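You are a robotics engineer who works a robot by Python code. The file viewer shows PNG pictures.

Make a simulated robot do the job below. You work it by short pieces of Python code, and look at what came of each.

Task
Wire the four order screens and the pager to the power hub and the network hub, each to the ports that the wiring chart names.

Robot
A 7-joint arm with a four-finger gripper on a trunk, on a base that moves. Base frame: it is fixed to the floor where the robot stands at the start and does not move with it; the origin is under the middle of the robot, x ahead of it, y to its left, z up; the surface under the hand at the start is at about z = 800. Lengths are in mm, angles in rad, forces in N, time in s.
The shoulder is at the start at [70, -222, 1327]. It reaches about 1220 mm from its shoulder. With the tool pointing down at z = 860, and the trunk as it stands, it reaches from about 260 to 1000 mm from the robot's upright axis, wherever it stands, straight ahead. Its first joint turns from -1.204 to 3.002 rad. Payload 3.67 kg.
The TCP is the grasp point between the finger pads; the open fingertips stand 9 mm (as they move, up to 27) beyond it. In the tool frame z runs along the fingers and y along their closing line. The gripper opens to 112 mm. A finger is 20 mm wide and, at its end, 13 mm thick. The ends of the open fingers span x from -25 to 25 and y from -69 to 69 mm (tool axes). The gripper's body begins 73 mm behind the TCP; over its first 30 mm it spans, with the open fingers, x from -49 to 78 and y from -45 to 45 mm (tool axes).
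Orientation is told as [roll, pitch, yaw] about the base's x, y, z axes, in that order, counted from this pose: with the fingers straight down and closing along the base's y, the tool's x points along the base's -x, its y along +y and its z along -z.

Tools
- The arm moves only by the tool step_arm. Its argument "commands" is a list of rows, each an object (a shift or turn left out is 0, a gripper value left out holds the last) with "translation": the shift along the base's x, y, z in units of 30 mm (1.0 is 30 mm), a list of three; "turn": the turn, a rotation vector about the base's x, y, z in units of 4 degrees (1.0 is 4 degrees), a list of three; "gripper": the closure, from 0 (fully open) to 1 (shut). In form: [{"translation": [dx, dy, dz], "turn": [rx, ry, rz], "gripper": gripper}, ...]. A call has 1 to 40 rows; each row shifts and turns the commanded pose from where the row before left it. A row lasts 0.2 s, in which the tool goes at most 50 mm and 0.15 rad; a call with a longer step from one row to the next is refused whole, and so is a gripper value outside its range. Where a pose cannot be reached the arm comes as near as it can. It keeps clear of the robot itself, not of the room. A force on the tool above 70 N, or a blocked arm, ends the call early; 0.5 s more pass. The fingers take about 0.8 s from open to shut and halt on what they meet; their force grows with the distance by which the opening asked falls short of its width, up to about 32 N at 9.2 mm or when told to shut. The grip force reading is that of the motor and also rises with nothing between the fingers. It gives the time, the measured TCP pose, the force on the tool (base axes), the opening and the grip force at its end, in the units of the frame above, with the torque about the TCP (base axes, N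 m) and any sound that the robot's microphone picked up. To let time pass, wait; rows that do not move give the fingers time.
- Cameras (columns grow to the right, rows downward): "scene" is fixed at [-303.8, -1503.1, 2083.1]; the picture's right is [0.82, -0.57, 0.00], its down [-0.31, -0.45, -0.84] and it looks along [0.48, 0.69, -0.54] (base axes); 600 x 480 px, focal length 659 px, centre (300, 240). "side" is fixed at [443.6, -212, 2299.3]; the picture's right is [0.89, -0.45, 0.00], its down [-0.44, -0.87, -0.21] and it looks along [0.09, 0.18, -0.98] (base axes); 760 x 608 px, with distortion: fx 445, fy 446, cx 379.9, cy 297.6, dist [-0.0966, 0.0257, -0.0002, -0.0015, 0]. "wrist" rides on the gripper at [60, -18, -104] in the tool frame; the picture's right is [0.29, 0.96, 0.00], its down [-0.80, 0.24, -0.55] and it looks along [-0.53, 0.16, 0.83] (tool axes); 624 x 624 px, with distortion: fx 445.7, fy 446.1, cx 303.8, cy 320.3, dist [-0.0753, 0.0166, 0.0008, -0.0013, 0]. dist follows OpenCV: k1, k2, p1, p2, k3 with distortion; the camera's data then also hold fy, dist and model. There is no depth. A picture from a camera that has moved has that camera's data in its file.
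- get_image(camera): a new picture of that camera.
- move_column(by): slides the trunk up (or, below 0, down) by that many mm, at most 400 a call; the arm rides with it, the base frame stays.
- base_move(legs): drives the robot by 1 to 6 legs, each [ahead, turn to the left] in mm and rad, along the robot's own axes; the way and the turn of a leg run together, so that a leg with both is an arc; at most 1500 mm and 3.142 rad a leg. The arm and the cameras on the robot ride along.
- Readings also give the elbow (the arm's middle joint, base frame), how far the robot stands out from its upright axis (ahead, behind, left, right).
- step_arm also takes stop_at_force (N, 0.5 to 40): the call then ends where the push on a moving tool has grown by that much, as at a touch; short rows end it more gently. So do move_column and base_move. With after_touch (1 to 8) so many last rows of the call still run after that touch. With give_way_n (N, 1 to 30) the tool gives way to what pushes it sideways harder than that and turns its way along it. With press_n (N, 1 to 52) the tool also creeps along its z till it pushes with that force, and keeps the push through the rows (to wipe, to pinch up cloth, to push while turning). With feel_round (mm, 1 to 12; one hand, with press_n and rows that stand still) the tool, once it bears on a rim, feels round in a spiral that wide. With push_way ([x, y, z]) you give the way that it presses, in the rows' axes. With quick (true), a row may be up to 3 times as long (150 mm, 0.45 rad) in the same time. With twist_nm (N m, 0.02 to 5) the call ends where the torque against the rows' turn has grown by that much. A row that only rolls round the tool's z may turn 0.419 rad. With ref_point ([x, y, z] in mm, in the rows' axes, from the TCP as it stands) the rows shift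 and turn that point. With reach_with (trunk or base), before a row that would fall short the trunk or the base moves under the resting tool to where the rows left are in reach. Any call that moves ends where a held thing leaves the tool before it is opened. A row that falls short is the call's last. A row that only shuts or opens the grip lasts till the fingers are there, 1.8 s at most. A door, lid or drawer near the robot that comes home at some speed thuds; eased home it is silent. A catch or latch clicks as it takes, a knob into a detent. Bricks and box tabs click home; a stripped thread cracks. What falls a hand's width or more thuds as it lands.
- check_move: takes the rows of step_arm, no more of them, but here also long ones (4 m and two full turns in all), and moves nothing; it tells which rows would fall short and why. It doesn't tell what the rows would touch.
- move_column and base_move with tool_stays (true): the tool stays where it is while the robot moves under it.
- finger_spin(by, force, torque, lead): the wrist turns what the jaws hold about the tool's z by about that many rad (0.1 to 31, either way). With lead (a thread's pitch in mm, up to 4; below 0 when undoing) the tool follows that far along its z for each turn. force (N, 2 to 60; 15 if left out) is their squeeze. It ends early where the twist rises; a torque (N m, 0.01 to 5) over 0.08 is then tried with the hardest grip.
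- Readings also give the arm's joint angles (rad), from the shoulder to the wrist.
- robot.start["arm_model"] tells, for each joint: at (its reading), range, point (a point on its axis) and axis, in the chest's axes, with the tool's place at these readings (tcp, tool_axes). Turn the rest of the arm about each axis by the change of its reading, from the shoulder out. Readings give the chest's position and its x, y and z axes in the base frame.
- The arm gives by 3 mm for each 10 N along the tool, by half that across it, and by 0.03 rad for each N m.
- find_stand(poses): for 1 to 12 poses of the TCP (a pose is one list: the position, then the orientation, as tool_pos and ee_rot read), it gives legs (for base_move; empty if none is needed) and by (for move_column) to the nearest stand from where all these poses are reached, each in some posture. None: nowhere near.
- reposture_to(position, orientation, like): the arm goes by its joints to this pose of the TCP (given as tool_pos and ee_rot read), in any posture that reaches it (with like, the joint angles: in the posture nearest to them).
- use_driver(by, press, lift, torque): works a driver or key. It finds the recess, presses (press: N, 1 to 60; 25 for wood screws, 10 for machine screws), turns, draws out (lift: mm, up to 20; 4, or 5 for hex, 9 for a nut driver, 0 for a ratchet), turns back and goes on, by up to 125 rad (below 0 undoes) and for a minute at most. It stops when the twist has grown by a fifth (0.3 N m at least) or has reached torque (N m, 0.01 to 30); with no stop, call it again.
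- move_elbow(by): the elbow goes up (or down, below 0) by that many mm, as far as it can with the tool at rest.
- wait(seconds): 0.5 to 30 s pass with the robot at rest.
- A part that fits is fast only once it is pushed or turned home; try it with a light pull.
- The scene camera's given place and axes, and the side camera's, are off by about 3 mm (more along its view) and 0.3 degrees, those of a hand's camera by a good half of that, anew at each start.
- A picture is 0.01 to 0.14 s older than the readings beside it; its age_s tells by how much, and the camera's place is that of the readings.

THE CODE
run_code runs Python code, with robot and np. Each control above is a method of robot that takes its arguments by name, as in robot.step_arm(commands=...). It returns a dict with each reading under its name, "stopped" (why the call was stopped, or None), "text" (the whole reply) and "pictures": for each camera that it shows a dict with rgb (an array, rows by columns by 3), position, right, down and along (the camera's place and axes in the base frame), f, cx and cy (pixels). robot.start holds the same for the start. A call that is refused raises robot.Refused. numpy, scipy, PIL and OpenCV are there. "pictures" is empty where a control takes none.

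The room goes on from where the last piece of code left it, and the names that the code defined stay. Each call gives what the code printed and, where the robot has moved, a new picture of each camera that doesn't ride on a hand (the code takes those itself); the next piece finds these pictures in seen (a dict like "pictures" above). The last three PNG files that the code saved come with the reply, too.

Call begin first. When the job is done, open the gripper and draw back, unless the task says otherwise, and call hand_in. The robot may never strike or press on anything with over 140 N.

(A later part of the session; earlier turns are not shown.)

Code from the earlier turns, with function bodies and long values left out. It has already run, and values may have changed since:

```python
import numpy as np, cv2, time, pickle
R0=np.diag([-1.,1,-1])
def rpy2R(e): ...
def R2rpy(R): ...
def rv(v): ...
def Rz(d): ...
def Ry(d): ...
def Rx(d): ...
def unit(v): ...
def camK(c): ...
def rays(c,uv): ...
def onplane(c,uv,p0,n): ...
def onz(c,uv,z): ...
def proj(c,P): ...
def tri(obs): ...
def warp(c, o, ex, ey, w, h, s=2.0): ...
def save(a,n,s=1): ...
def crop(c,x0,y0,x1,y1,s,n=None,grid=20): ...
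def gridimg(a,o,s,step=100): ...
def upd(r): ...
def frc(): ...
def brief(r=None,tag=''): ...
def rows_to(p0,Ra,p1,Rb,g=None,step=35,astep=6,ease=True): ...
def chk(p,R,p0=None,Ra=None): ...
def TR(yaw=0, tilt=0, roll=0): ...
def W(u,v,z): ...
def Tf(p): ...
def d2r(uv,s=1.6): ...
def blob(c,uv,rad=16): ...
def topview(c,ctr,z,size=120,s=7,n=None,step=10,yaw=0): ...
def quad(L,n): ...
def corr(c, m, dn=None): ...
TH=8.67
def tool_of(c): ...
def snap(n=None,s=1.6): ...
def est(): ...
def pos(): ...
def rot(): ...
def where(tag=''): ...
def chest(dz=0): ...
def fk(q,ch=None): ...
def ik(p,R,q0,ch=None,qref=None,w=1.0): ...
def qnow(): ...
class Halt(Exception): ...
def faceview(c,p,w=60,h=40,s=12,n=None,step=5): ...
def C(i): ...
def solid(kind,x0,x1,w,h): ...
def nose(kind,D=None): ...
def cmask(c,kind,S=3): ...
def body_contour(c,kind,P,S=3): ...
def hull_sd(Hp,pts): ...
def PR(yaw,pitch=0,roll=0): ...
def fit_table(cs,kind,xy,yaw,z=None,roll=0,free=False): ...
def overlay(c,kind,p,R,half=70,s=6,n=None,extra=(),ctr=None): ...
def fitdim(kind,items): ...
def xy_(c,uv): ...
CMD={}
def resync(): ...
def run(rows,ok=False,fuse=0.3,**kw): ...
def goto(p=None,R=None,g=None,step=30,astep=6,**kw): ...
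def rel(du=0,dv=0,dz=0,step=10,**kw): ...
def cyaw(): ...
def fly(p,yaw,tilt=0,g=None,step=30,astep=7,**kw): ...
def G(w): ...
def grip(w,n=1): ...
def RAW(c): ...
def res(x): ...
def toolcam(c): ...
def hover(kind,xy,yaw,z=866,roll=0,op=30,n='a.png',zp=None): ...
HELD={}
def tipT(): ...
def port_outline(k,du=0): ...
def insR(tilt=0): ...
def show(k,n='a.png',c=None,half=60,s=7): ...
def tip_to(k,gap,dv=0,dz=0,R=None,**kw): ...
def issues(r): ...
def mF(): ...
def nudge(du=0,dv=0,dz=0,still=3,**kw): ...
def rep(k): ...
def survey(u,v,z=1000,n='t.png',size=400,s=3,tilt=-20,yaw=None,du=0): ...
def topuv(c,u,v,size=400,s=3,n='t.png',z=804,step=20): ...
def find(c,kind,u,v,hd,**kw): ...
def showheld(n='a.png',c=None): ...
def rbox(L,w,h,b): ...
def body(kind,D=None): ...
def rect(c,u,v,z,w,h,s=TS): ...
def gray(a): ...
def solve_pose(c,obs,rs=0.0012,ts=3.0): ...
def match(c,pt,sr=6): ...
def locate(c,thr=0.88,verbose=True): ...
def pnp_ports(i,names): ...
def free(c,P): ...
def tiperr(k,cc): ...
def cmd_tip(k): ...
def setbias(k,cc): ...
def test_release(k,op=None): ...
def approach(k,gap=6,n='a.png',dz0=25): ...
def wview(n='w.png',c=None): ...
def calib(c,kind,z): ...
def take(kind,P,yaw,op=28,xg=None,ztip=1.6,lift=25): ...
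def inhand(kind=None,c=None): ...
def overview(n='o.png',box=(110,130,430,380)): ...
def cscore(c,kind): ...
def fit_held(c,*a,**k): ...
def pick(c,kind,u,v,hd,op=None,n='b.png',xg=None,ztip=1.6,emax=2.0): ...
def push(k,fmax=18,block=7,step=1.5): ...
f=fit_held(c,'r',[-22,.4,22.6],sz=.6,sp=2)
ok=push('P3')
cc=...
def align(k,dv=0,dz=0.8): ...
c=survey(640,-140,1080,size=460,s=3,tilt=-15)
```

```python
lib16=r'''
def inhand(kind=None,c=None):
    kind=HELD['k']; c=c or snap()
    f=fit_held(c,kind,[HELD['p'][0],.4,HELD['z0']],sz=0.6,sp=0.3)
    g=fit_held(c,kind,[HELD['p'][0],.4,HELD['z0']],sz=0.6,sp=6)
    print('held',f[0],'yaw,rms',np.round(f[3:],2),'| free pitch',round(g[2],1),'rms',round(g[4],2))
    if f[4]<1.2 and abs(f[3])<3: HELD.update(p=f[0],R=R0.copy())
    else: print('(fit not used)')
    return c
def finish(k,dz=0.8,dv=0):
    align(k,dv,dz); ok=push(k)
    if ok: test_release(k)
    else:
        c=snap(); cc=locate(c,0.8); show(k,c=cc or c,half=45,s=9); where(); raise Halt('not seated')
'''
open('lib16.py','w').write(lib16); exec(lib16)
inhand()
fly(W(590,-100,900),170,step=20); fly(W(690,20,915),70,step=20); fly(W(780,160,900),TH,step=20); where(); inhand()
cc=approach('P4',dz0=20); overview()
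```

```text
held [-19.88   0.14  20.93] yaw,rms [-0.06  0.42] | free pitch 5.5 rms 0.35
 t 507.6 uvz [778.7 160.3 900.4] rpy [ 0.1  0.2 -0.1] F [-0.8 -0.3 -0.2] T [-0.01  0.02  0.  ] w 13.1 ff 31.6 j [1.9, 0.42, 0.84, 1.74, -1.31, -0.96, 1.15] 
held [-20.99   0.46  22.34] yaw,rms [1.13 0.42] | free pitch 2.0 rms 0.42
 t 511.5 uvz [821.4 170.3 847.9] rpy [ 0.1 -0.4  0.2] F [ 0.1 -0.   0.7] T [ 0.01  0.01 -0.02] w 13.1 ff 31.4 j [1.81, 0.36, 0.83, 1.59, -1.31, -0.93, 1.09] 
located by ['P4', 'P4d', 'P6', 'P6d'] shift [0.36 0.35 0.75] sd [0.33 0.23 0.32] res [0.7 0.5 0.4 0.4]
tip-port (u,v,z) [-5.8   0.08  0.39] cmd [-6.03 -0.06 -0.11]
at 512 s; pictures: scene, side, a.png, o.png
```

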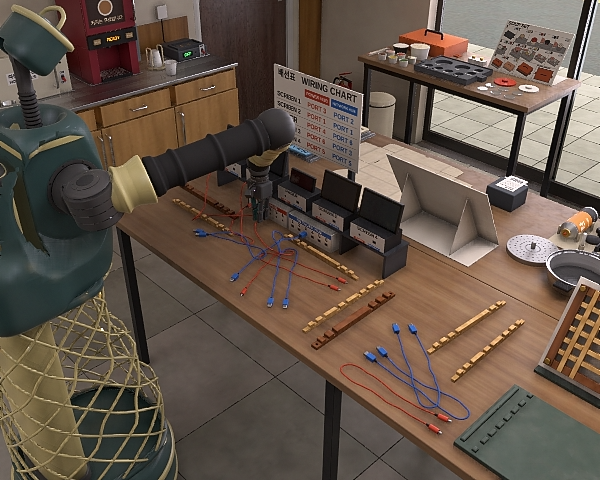

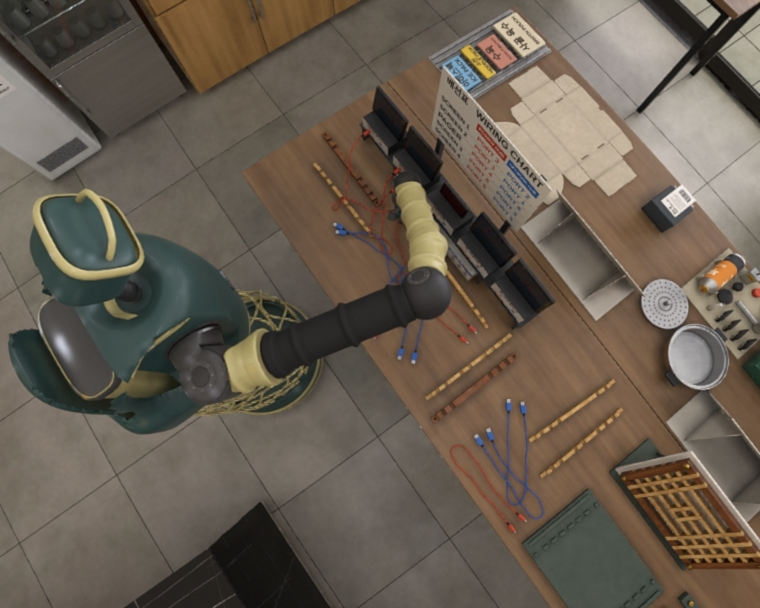

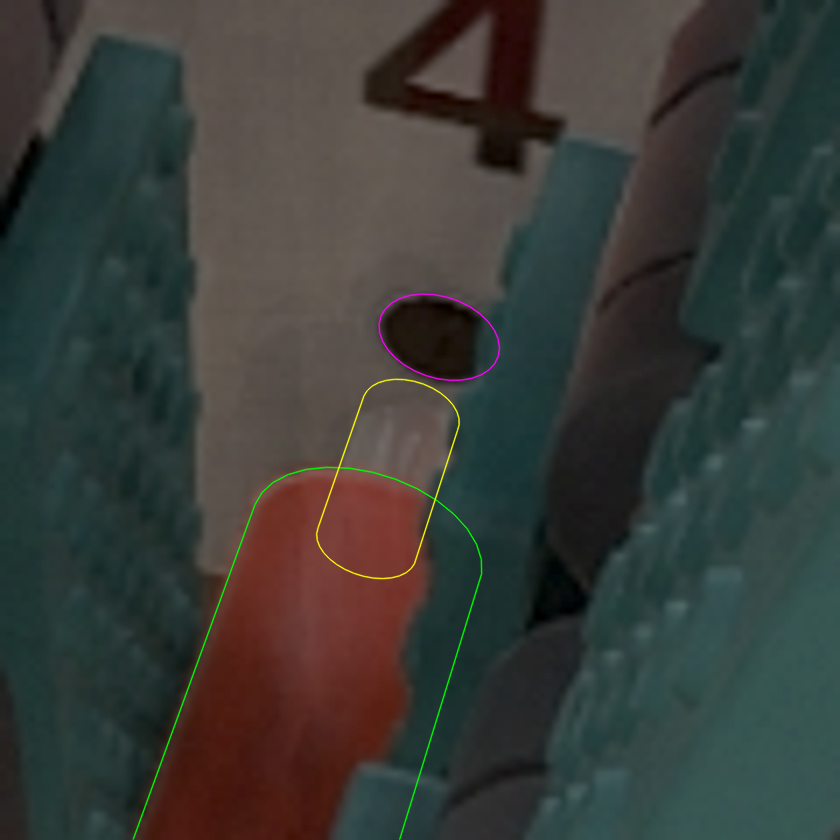

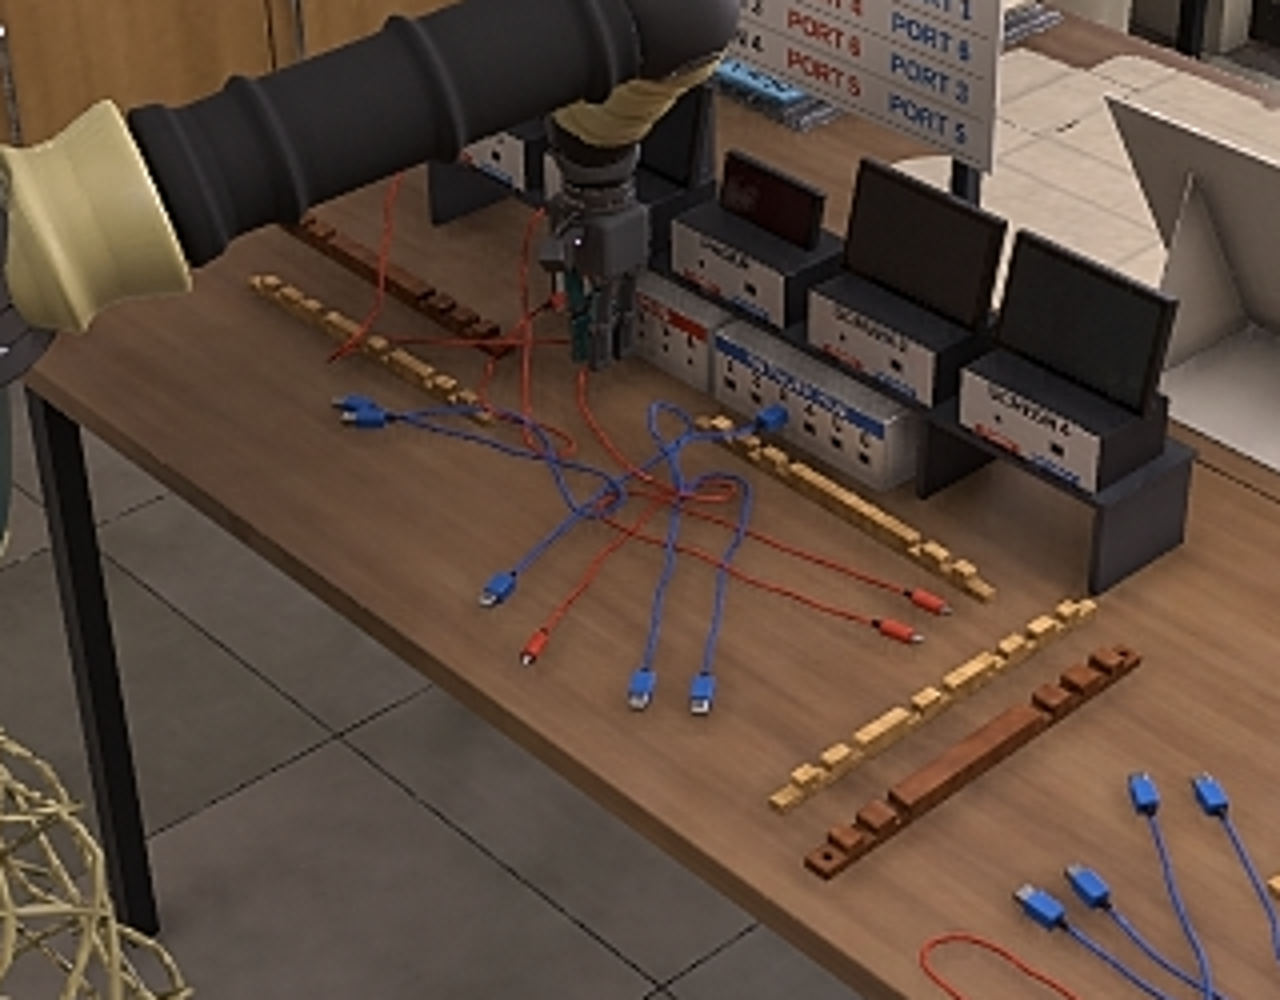

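```python
finish('P4')
fly(W(760,150,930),TH,10,g=G(70)); c=wview()
c=survey(650,-80,1100,size=500,s=2.8,tilt=-15); where()
```

```text
>> ['heard: snap']
-1.4:(-1 -1 1) -0.4:(-2 -0 3) 0.5:(-4 -2 2) 1.6:(-5 -2 2) 2.5:(-7 -1 3) 3.2:(-9 1 3) 4.4:(-9 0 3) 6.4:(-8 1 3)* 7.3:(-10 0 3) 8.0:(-12 0 4) 8.6:(-14 0 1) 7.1:(-22 0 5)
pull test F [ 3.  -0.1  1.8] tip [8.1 0.  1.9]
released t 526.3 uvz [818.3 169.2 881.5] rpy [-0.  -0.5 -0.1] F [ 0.1 -0.2 -0.9] T [ 0.01 -0.02  0.  ] w 19.5 ff 0.0 j [1.85, 0.38, 0.86, 1.62, -1.3, -0.97, 1.09] 
 t 530.7 uvz [ 649.5  -81.3 1099.6] rpy [ 0.1 14.7 -0.2] F [-0.6 -0.3  1. ] T [ 0.01 -0.02  0.01] w 111.6 ff 0.1 j [2.33, 0.92, 0.73, 2.01, -1.04, -1.4, 0.83]
at 531 s; pictures: scene, side, w.png, t.png
```

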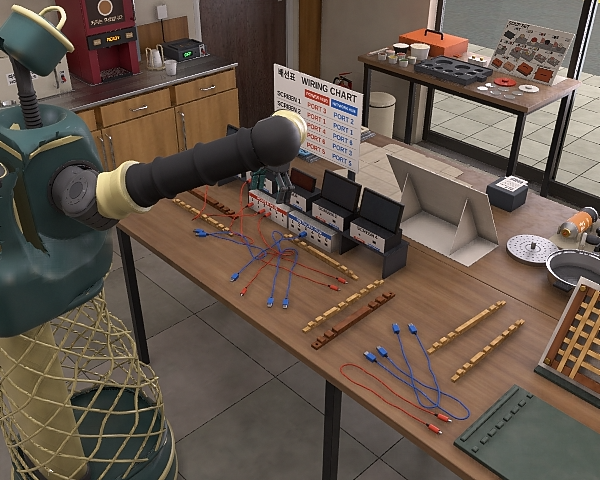

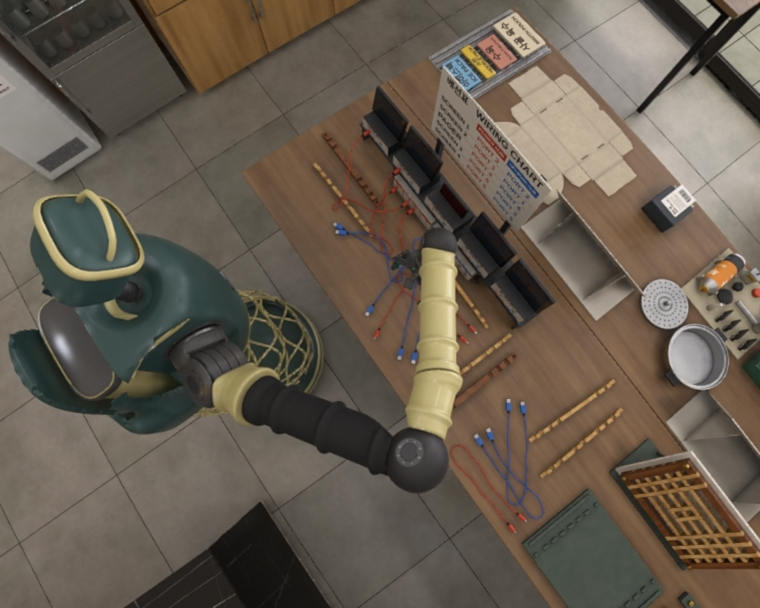

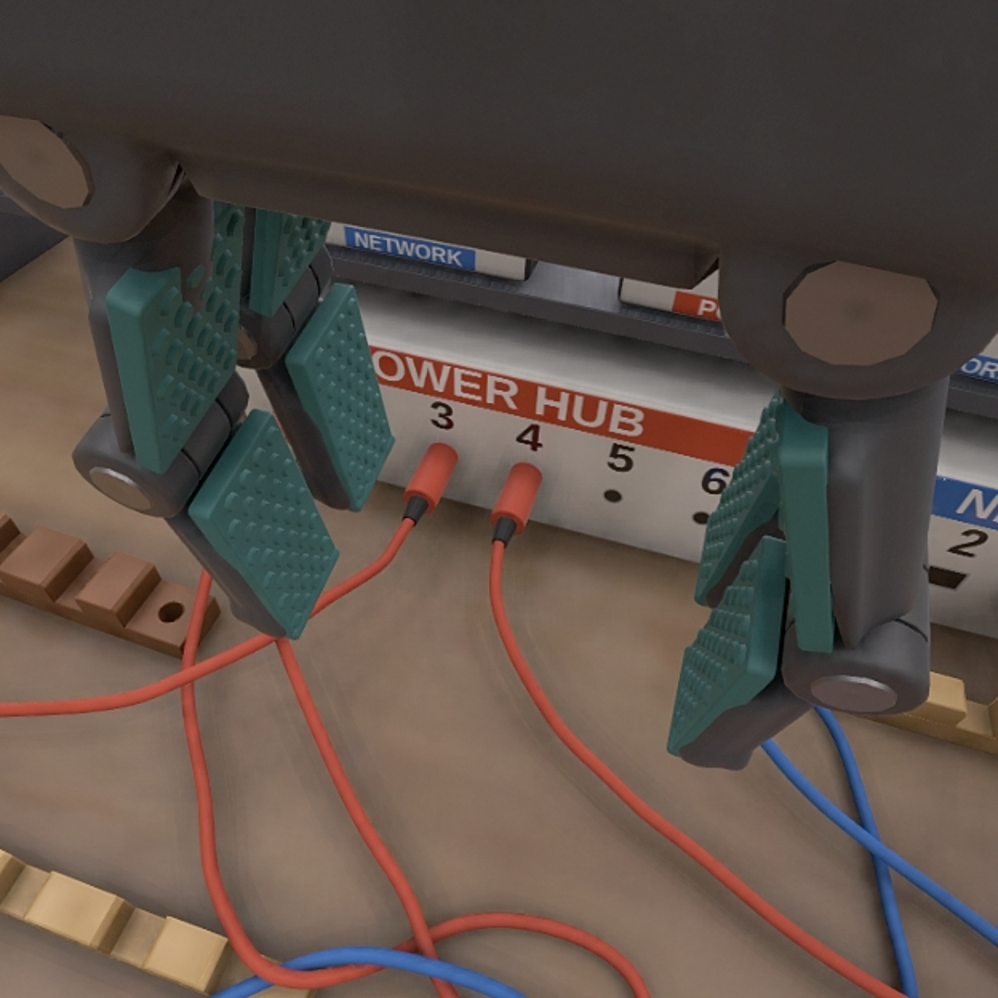

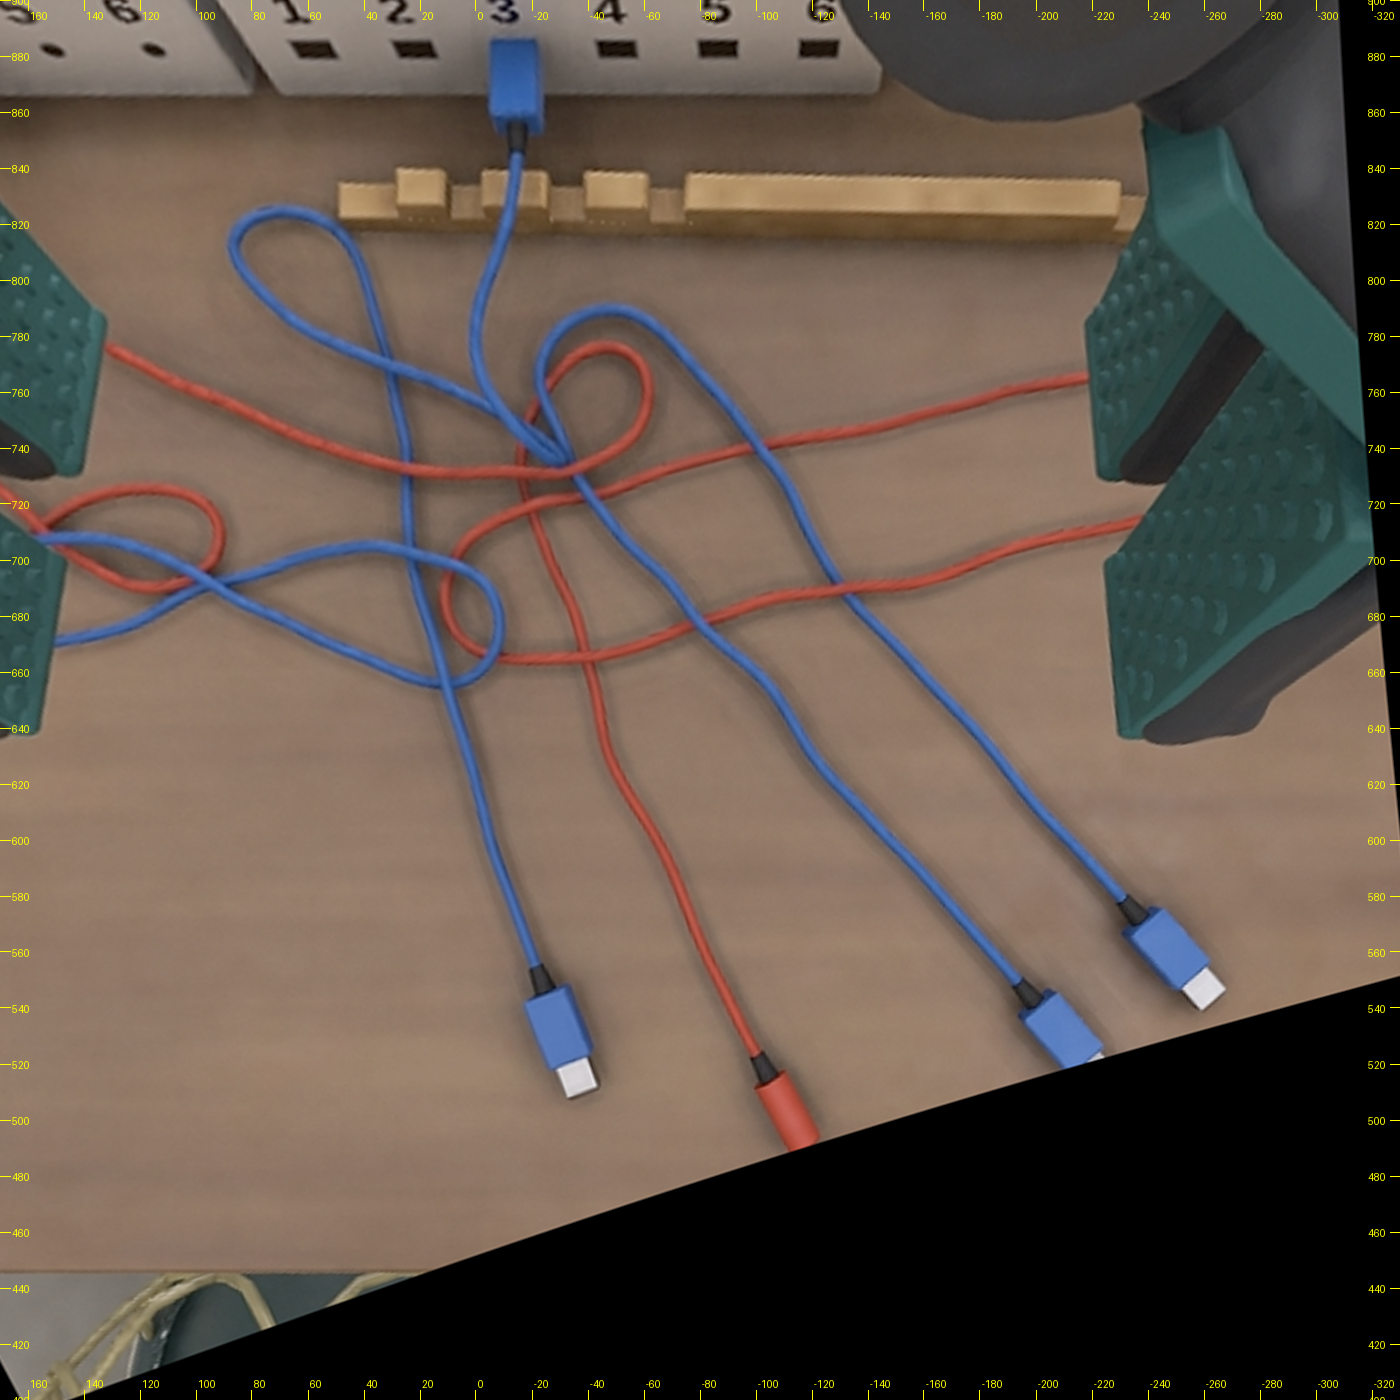

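```python
def inhand(kind=None,c=None):
    kind=HELD['k']; c=c or snap()
    f=fit_held(c,kind,[HELD['p'][0],.4,HELD['z0']+.3],sz=0.05,sp=0.3)
    g=fit_held(c,kind,[HELD['p'][0],.4,HELD['z0']+.3],sz=0.6,sp=6)
    print('held',f[0],'yaw,rms',np.round(f[3:],2),'| free pitch',round(g[2],1),'rms',round(g[4],2))
    if f[4]<1.2 and abs(f[3])<3: HELD.update(p=f[0],R=R0.copy())
    else: print('(fit not used)')
    return c
c=survey(580,-200,960,size=300,s=3,tilt=-15,n=None)
pick(c,'b',530,-206,218)
fly(W(600,-200,890),180,step=20); fly(W(720,-230,905),60,step=20); fly(W(770,-140,895),TH,step=20); where(); c=inhand(); showheld('b.png',c)
cc=approach('N6',dz0=20); overview()
```

```text
found uv [ 532.6 -207.6  805.5] heading 220.7 rms 0.79
plug [ 557.99 -125.71  805.5 ] yaw 229.4 rms 0.7
shut t 544.8 uvz [ 551.4 -193.8  828.7] rpy [  -0.1   -0.1 -139.1] F [ 0.5 -1.1  1.6] T [-0.06 -0.03  0.02] w 16.5 ff 31.6 j [2.19, 1.2, 0.35, 2.22, -1.79, -0.94, -2.88] 
held [-22.41   0.5   23.31] yaw,rms [-1.94  0.73] | free pitch -0.0 rms 0.48
 t 555.2 uvz [ 770.4 -140.9  894.7] rpy [ 0.1 -0.   0.1] F [-0.5 -0.8  0.6] T [-0.01  0.03  0.  ] w 16.1 ff 32.2 j [2.07, 0.82, 0.56, 1.79, -1.32, -0.91, 0.74] 
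held [-22.4    0.78  23.31] yaw,rms [-1.33  0.73] | free pitch -0.8 rms 0.6
 t 559.3 uvz [ 817.8 -122.   850. ] rpy [0.  0.1 0.1] F [-0.   1.1  0.1] T [-0.02  0.01  0.04] w 16.1 ff 32.0 j [1.94, 0.73, 0.61, 1.64, -1.27, -0.87, 0.7] 
located by ['N2', 'N6d'] shift [ 1.76 -0.25 -0.82] sd [0.31 0.21 0.29] res [0.1 0.1]
tip-port (u,v,z) [-4.4  -0.49 -0.25] cmd [-5.98  0.01  0.09]
at 559 s; pictures: scene, side, b.png, a.png, o.png
```

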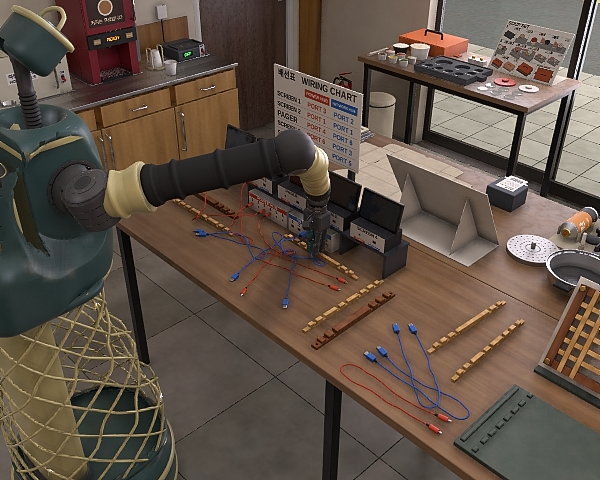

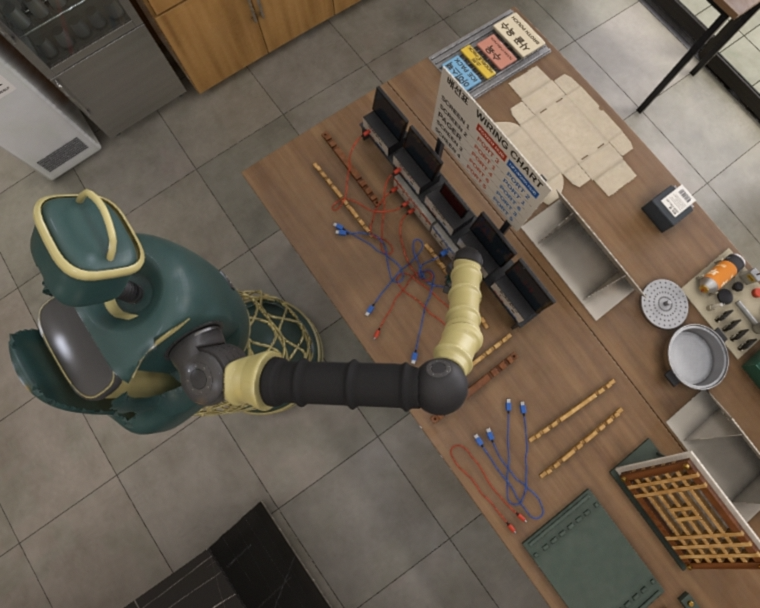

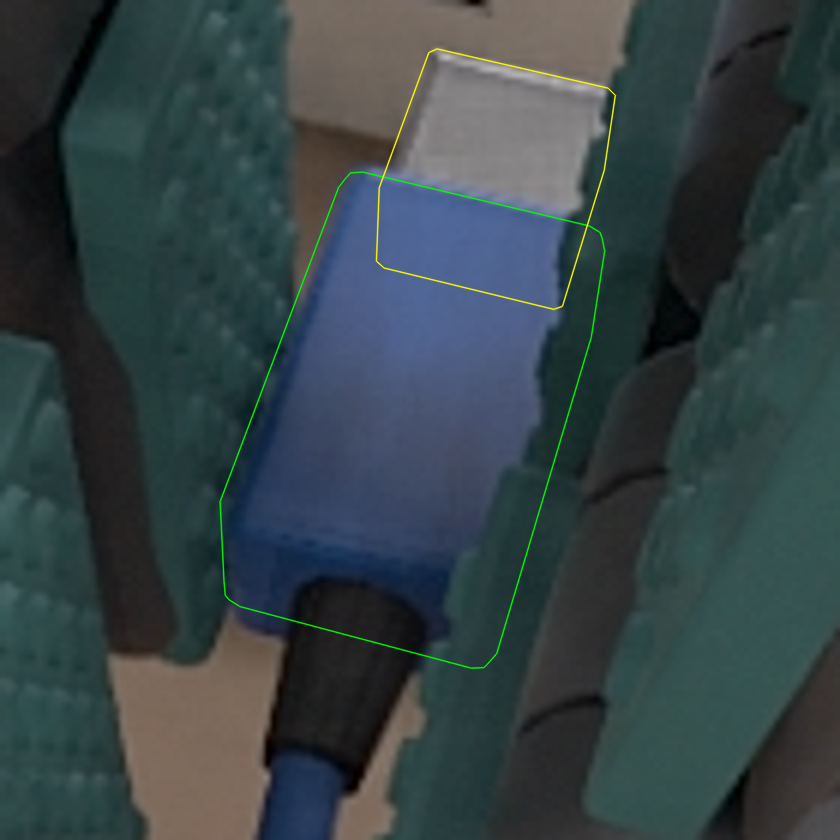

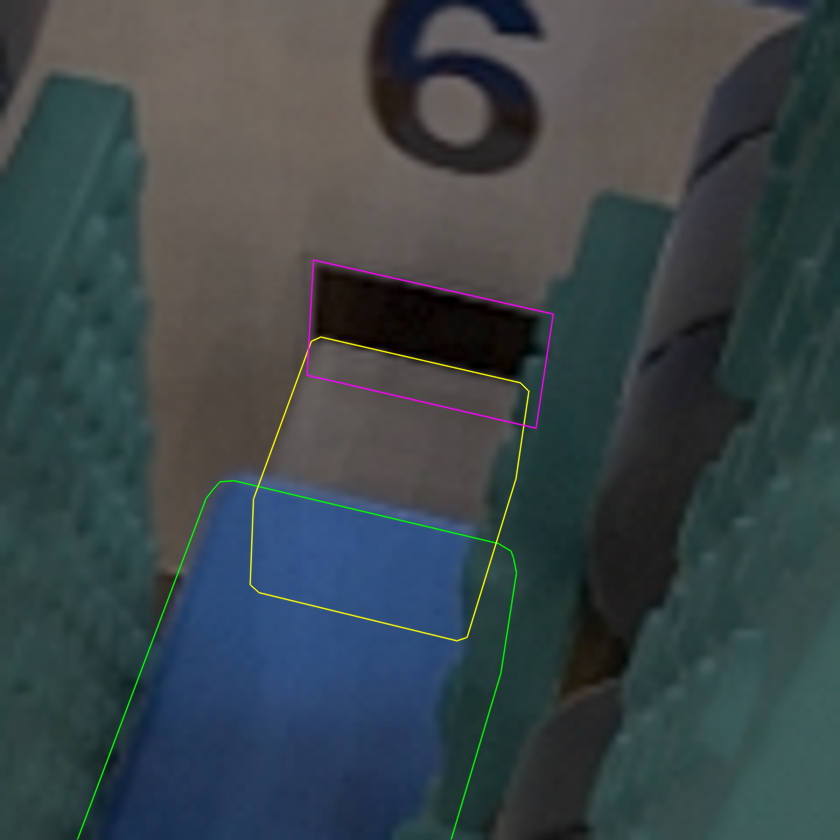

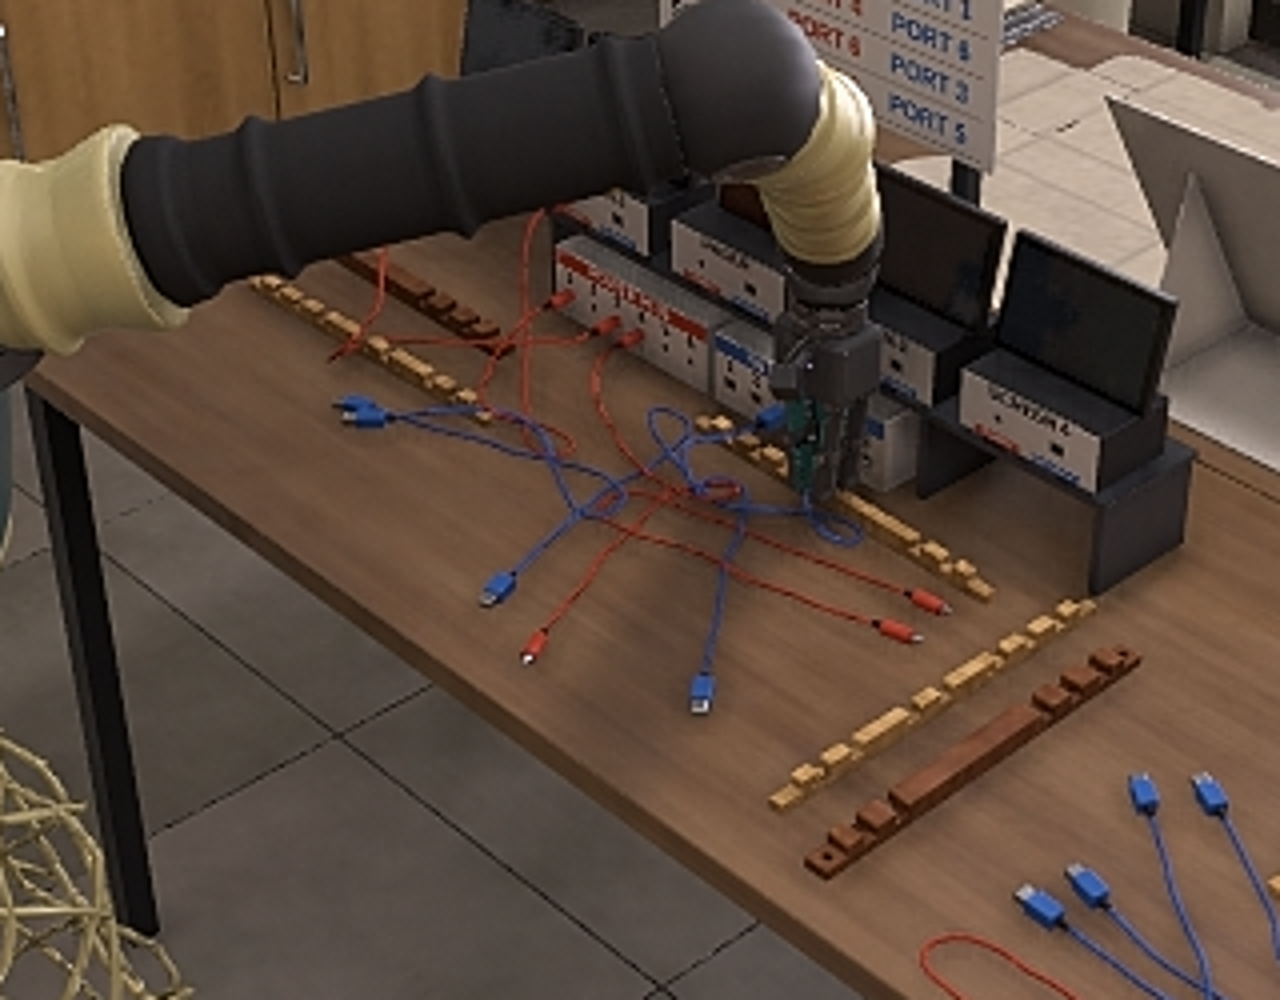

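```python
finish('N6',dz=0.5,dv=0.4)
fly(W(770,-110,930),TH,10,g=G(70)); c=wview()
c=survey(690,-150,1080,size=460,s=3,tilt=-15); where()
```

```text
>> ['heard: snap']
-1.0:(0 -0 -0) 0.1:(-1 0 -1) 1.0:(-3 -2 -1) 2.3:(-3 -1 -1) 3.7:(-3 -1 -1) 4.7:(-5 -2 -1) 5.1:(-8 -1 1) 5.6:(-10 -2 1) 7.5:(-9 -2 1) 9.1:(-9 -1 1)* 10.6:(-9 -0 1) 10.1:(-14 0 2) 9.5:(-19 0 2)
pull test F [ 3.7 -0.5 -0.5] tip [10.7  0.4  0.7]
released t 574.7 uvz [ 816.7 -121.2  880.9] rpy [ 0.1 -0.  -0.4] F [-0.2 -0.8  0.5] T [-0.01 -0.01  0.04] w 22.0 ff 0.1 j [1.99, 0.74, 0.61, 1.67, -1.26, -0.91, 0.7] 
 t 578.2 uvz [ 691.  -149.2 1079.4] rpy [ 0.1 15.3  0. ] F [-0.6 -0.6 -0.1] T [ 0.02  0.02 -0.02] w 111.1 ff 0.1 j [2.37, 0.9, 0.56, 1.88, -1.02, -1.36, 0.63]
at 578 s; pictures: scene, side, w.png, t.png
```

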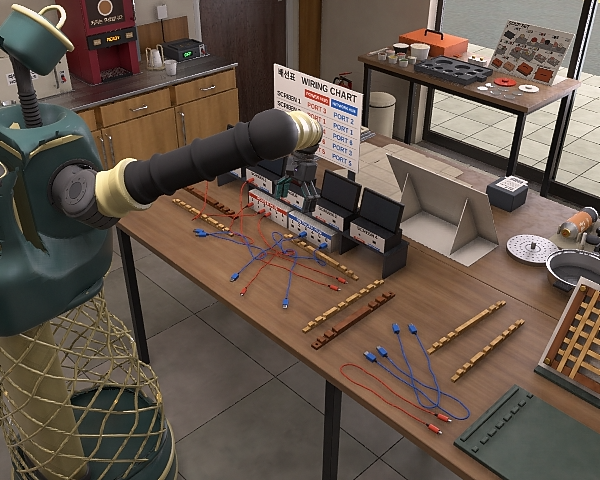

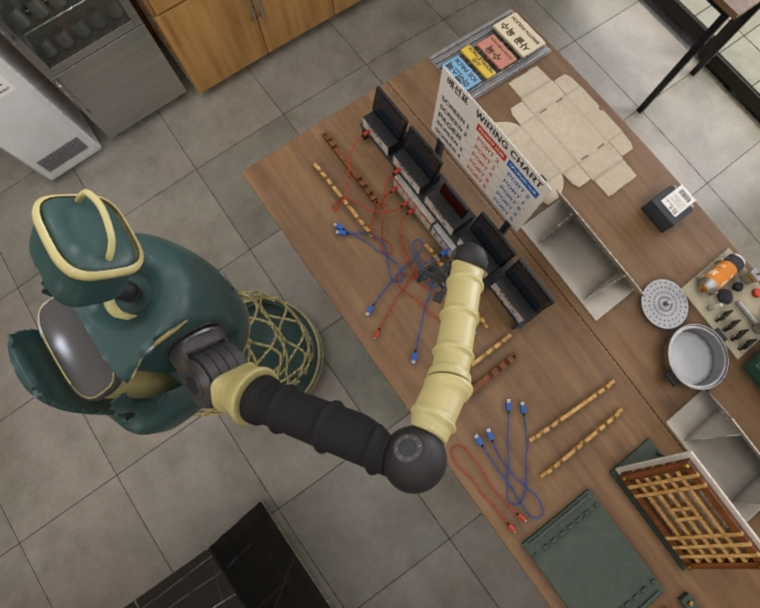

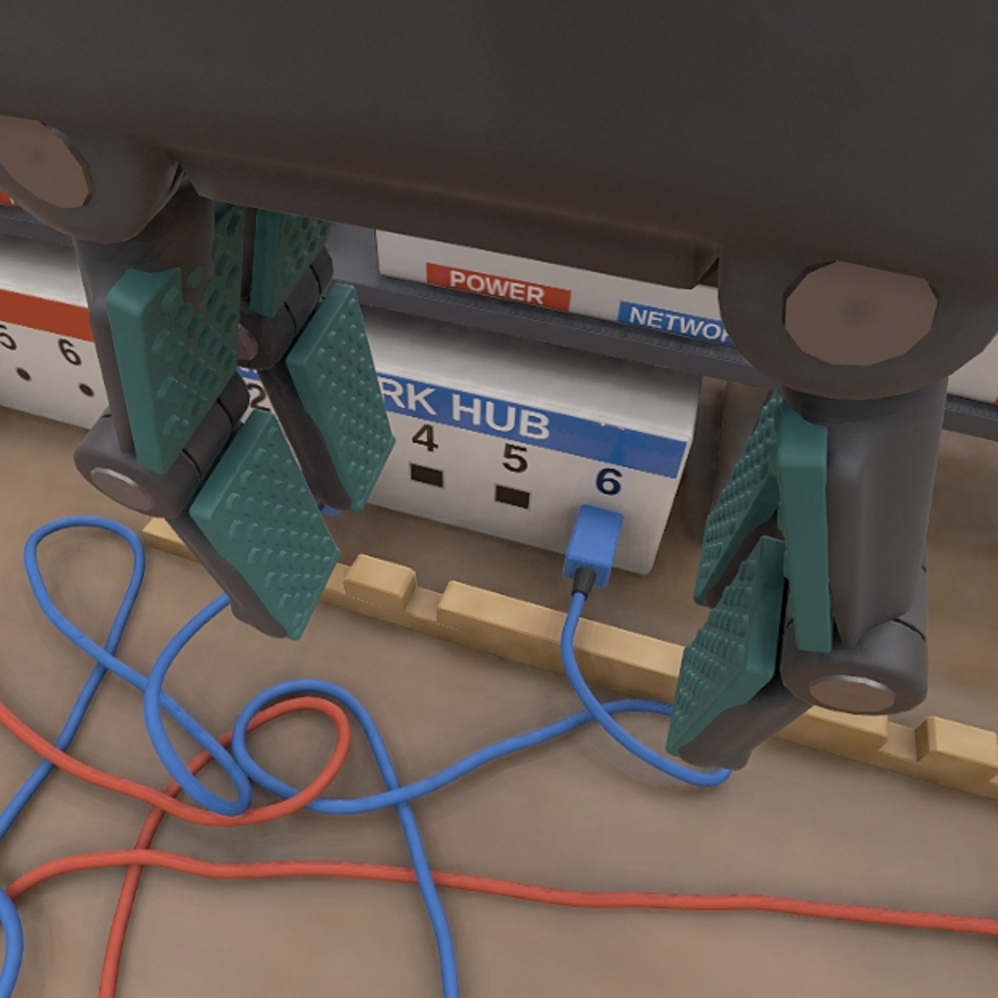

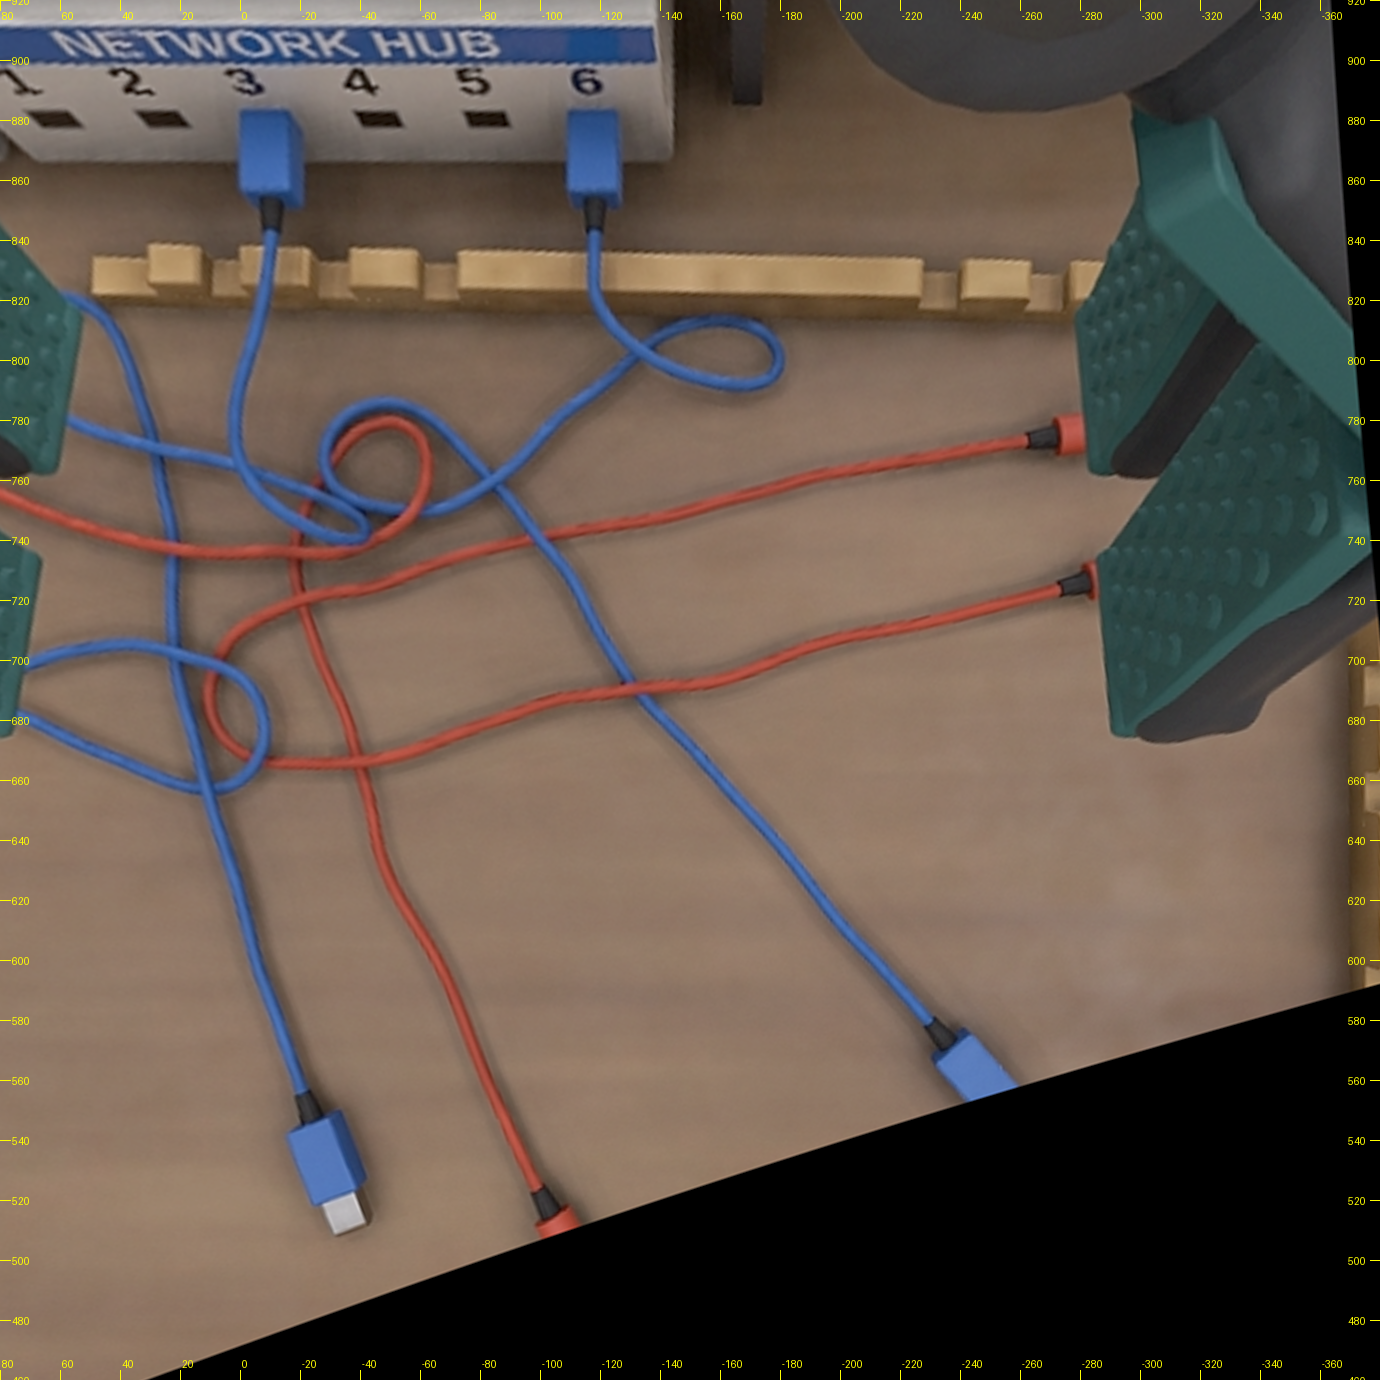

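```python
c=survey(640,255,930,size=200,s=6,tilt=-15); where()
fa=find(c,'b',613,254,140); fb=find(c,'b',617,279,115)
```

```text
t 581.9 uvz [641.2 255.4 929. ] rpy [-0.1 15.2  0. ] F [-0.2 -0.6  1.1] T [ 0.02  0.02 -0.02] w 111.1 ff 0.1 j [2.0, 0.24, 0.81, 1.86, -0.94, -0.95, 1.17] 
found uv [616.3 265.9 805.5] heading 68.9 rms 16.13
found uv [616.3 265.9 805.5] heading 68.9 rms 16.14
at 582 s; pictures: scene, side, t.png
```

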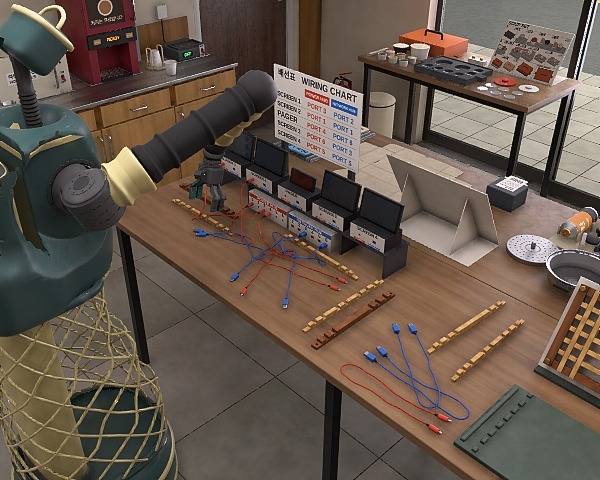

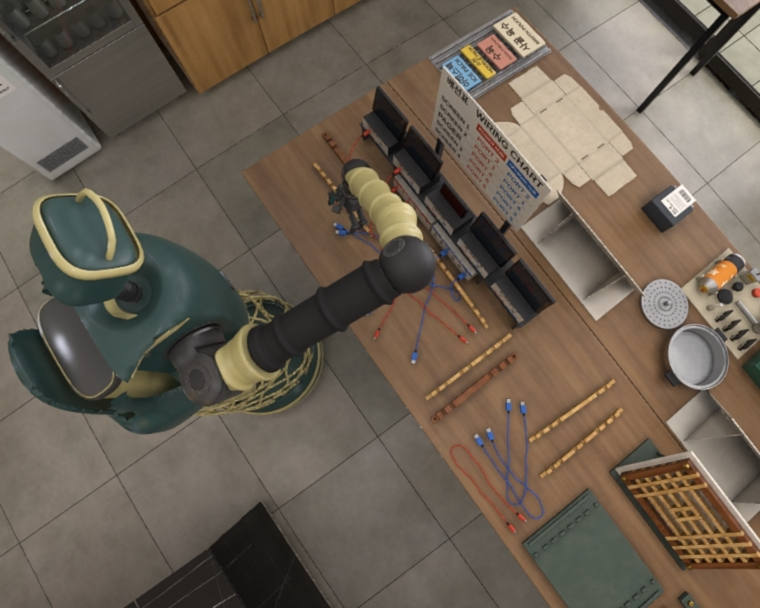

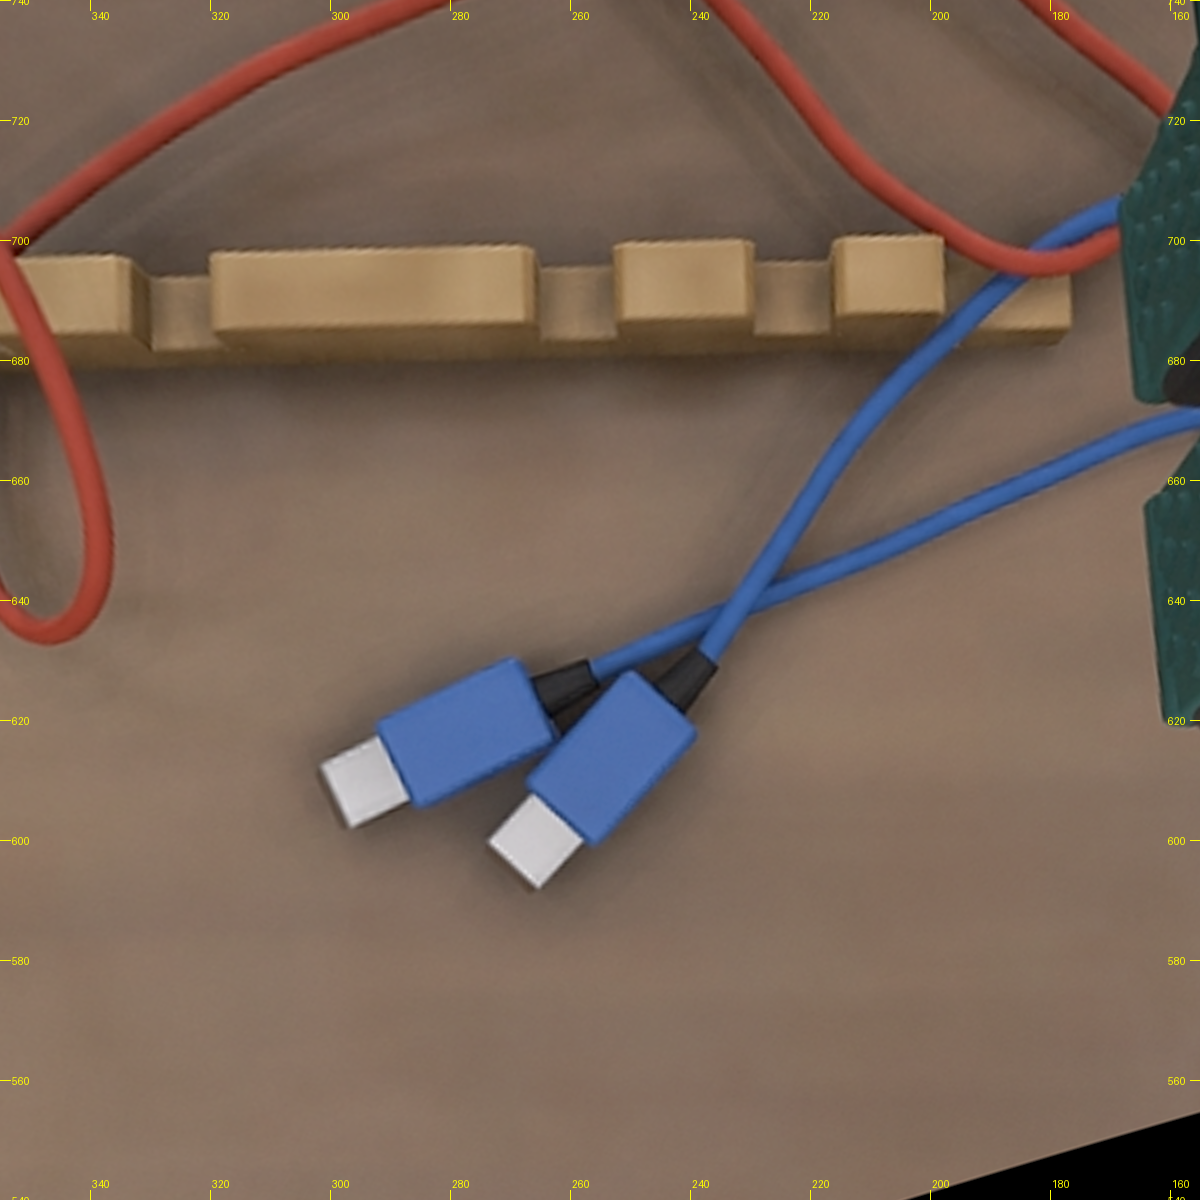

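```python
def nosegrip(u,v,hd,op=23,along=40.5,z=828.8):
    p=W(u,v,0)+Rz(hd+TH)@[along,0,0]; yaw=hd+TH-180
    if pos()[2]<890: rel(dz=890-pos()[2])
    fly([p[0],p[1],900],yaw,g=G(36)); fly([p[0],p[1],850],yaw,g=G(op),step=15)
    r=run(rows_to(CMD['p'],CMD['R'],[p[0],p[1],z],CMD['R'],step=5),stop_at_force=3)
    wview('b.png')
    run([{'gripper':G(15)},{'gripper':G(6)},{}],fuse=0); where()
nosegrip(617.5,277.5,114.5)
rel(dz=3)
fly(W(648,320,832),TH-82,step=6,astep=3); rel(dz=-3); wview()
grip(22,2); rel(dz=50)
c=survey(640,255,930,size=200,s=6,tilt=-15); where()
```

```text
t 589.2 uvz [601.4 315.4 830.9] rpy [ -0.2   0.  -65.6] F [-0.8 -0.3  0.2] T [ 0.02 -0.02 -0.01] w 12.0 ff 18.4 j [2.15, -0.28, 0.46, 1.94, -0.86, -0.31, 2.49] 
 t 598.6 uvz [640.5 255.2 931.9] rpy [-0.2 14.8 -0.1] F [ 0.5 -0.3 -0.1] T [0.   0.01 0.01] w 111.6 ff 0.0 j [2.0, 0.25, 0.82, 1.87, -0.96, -0.95, 1.18]
at 599 s; pictures: scene, side, b.png, w.png, t.png
```

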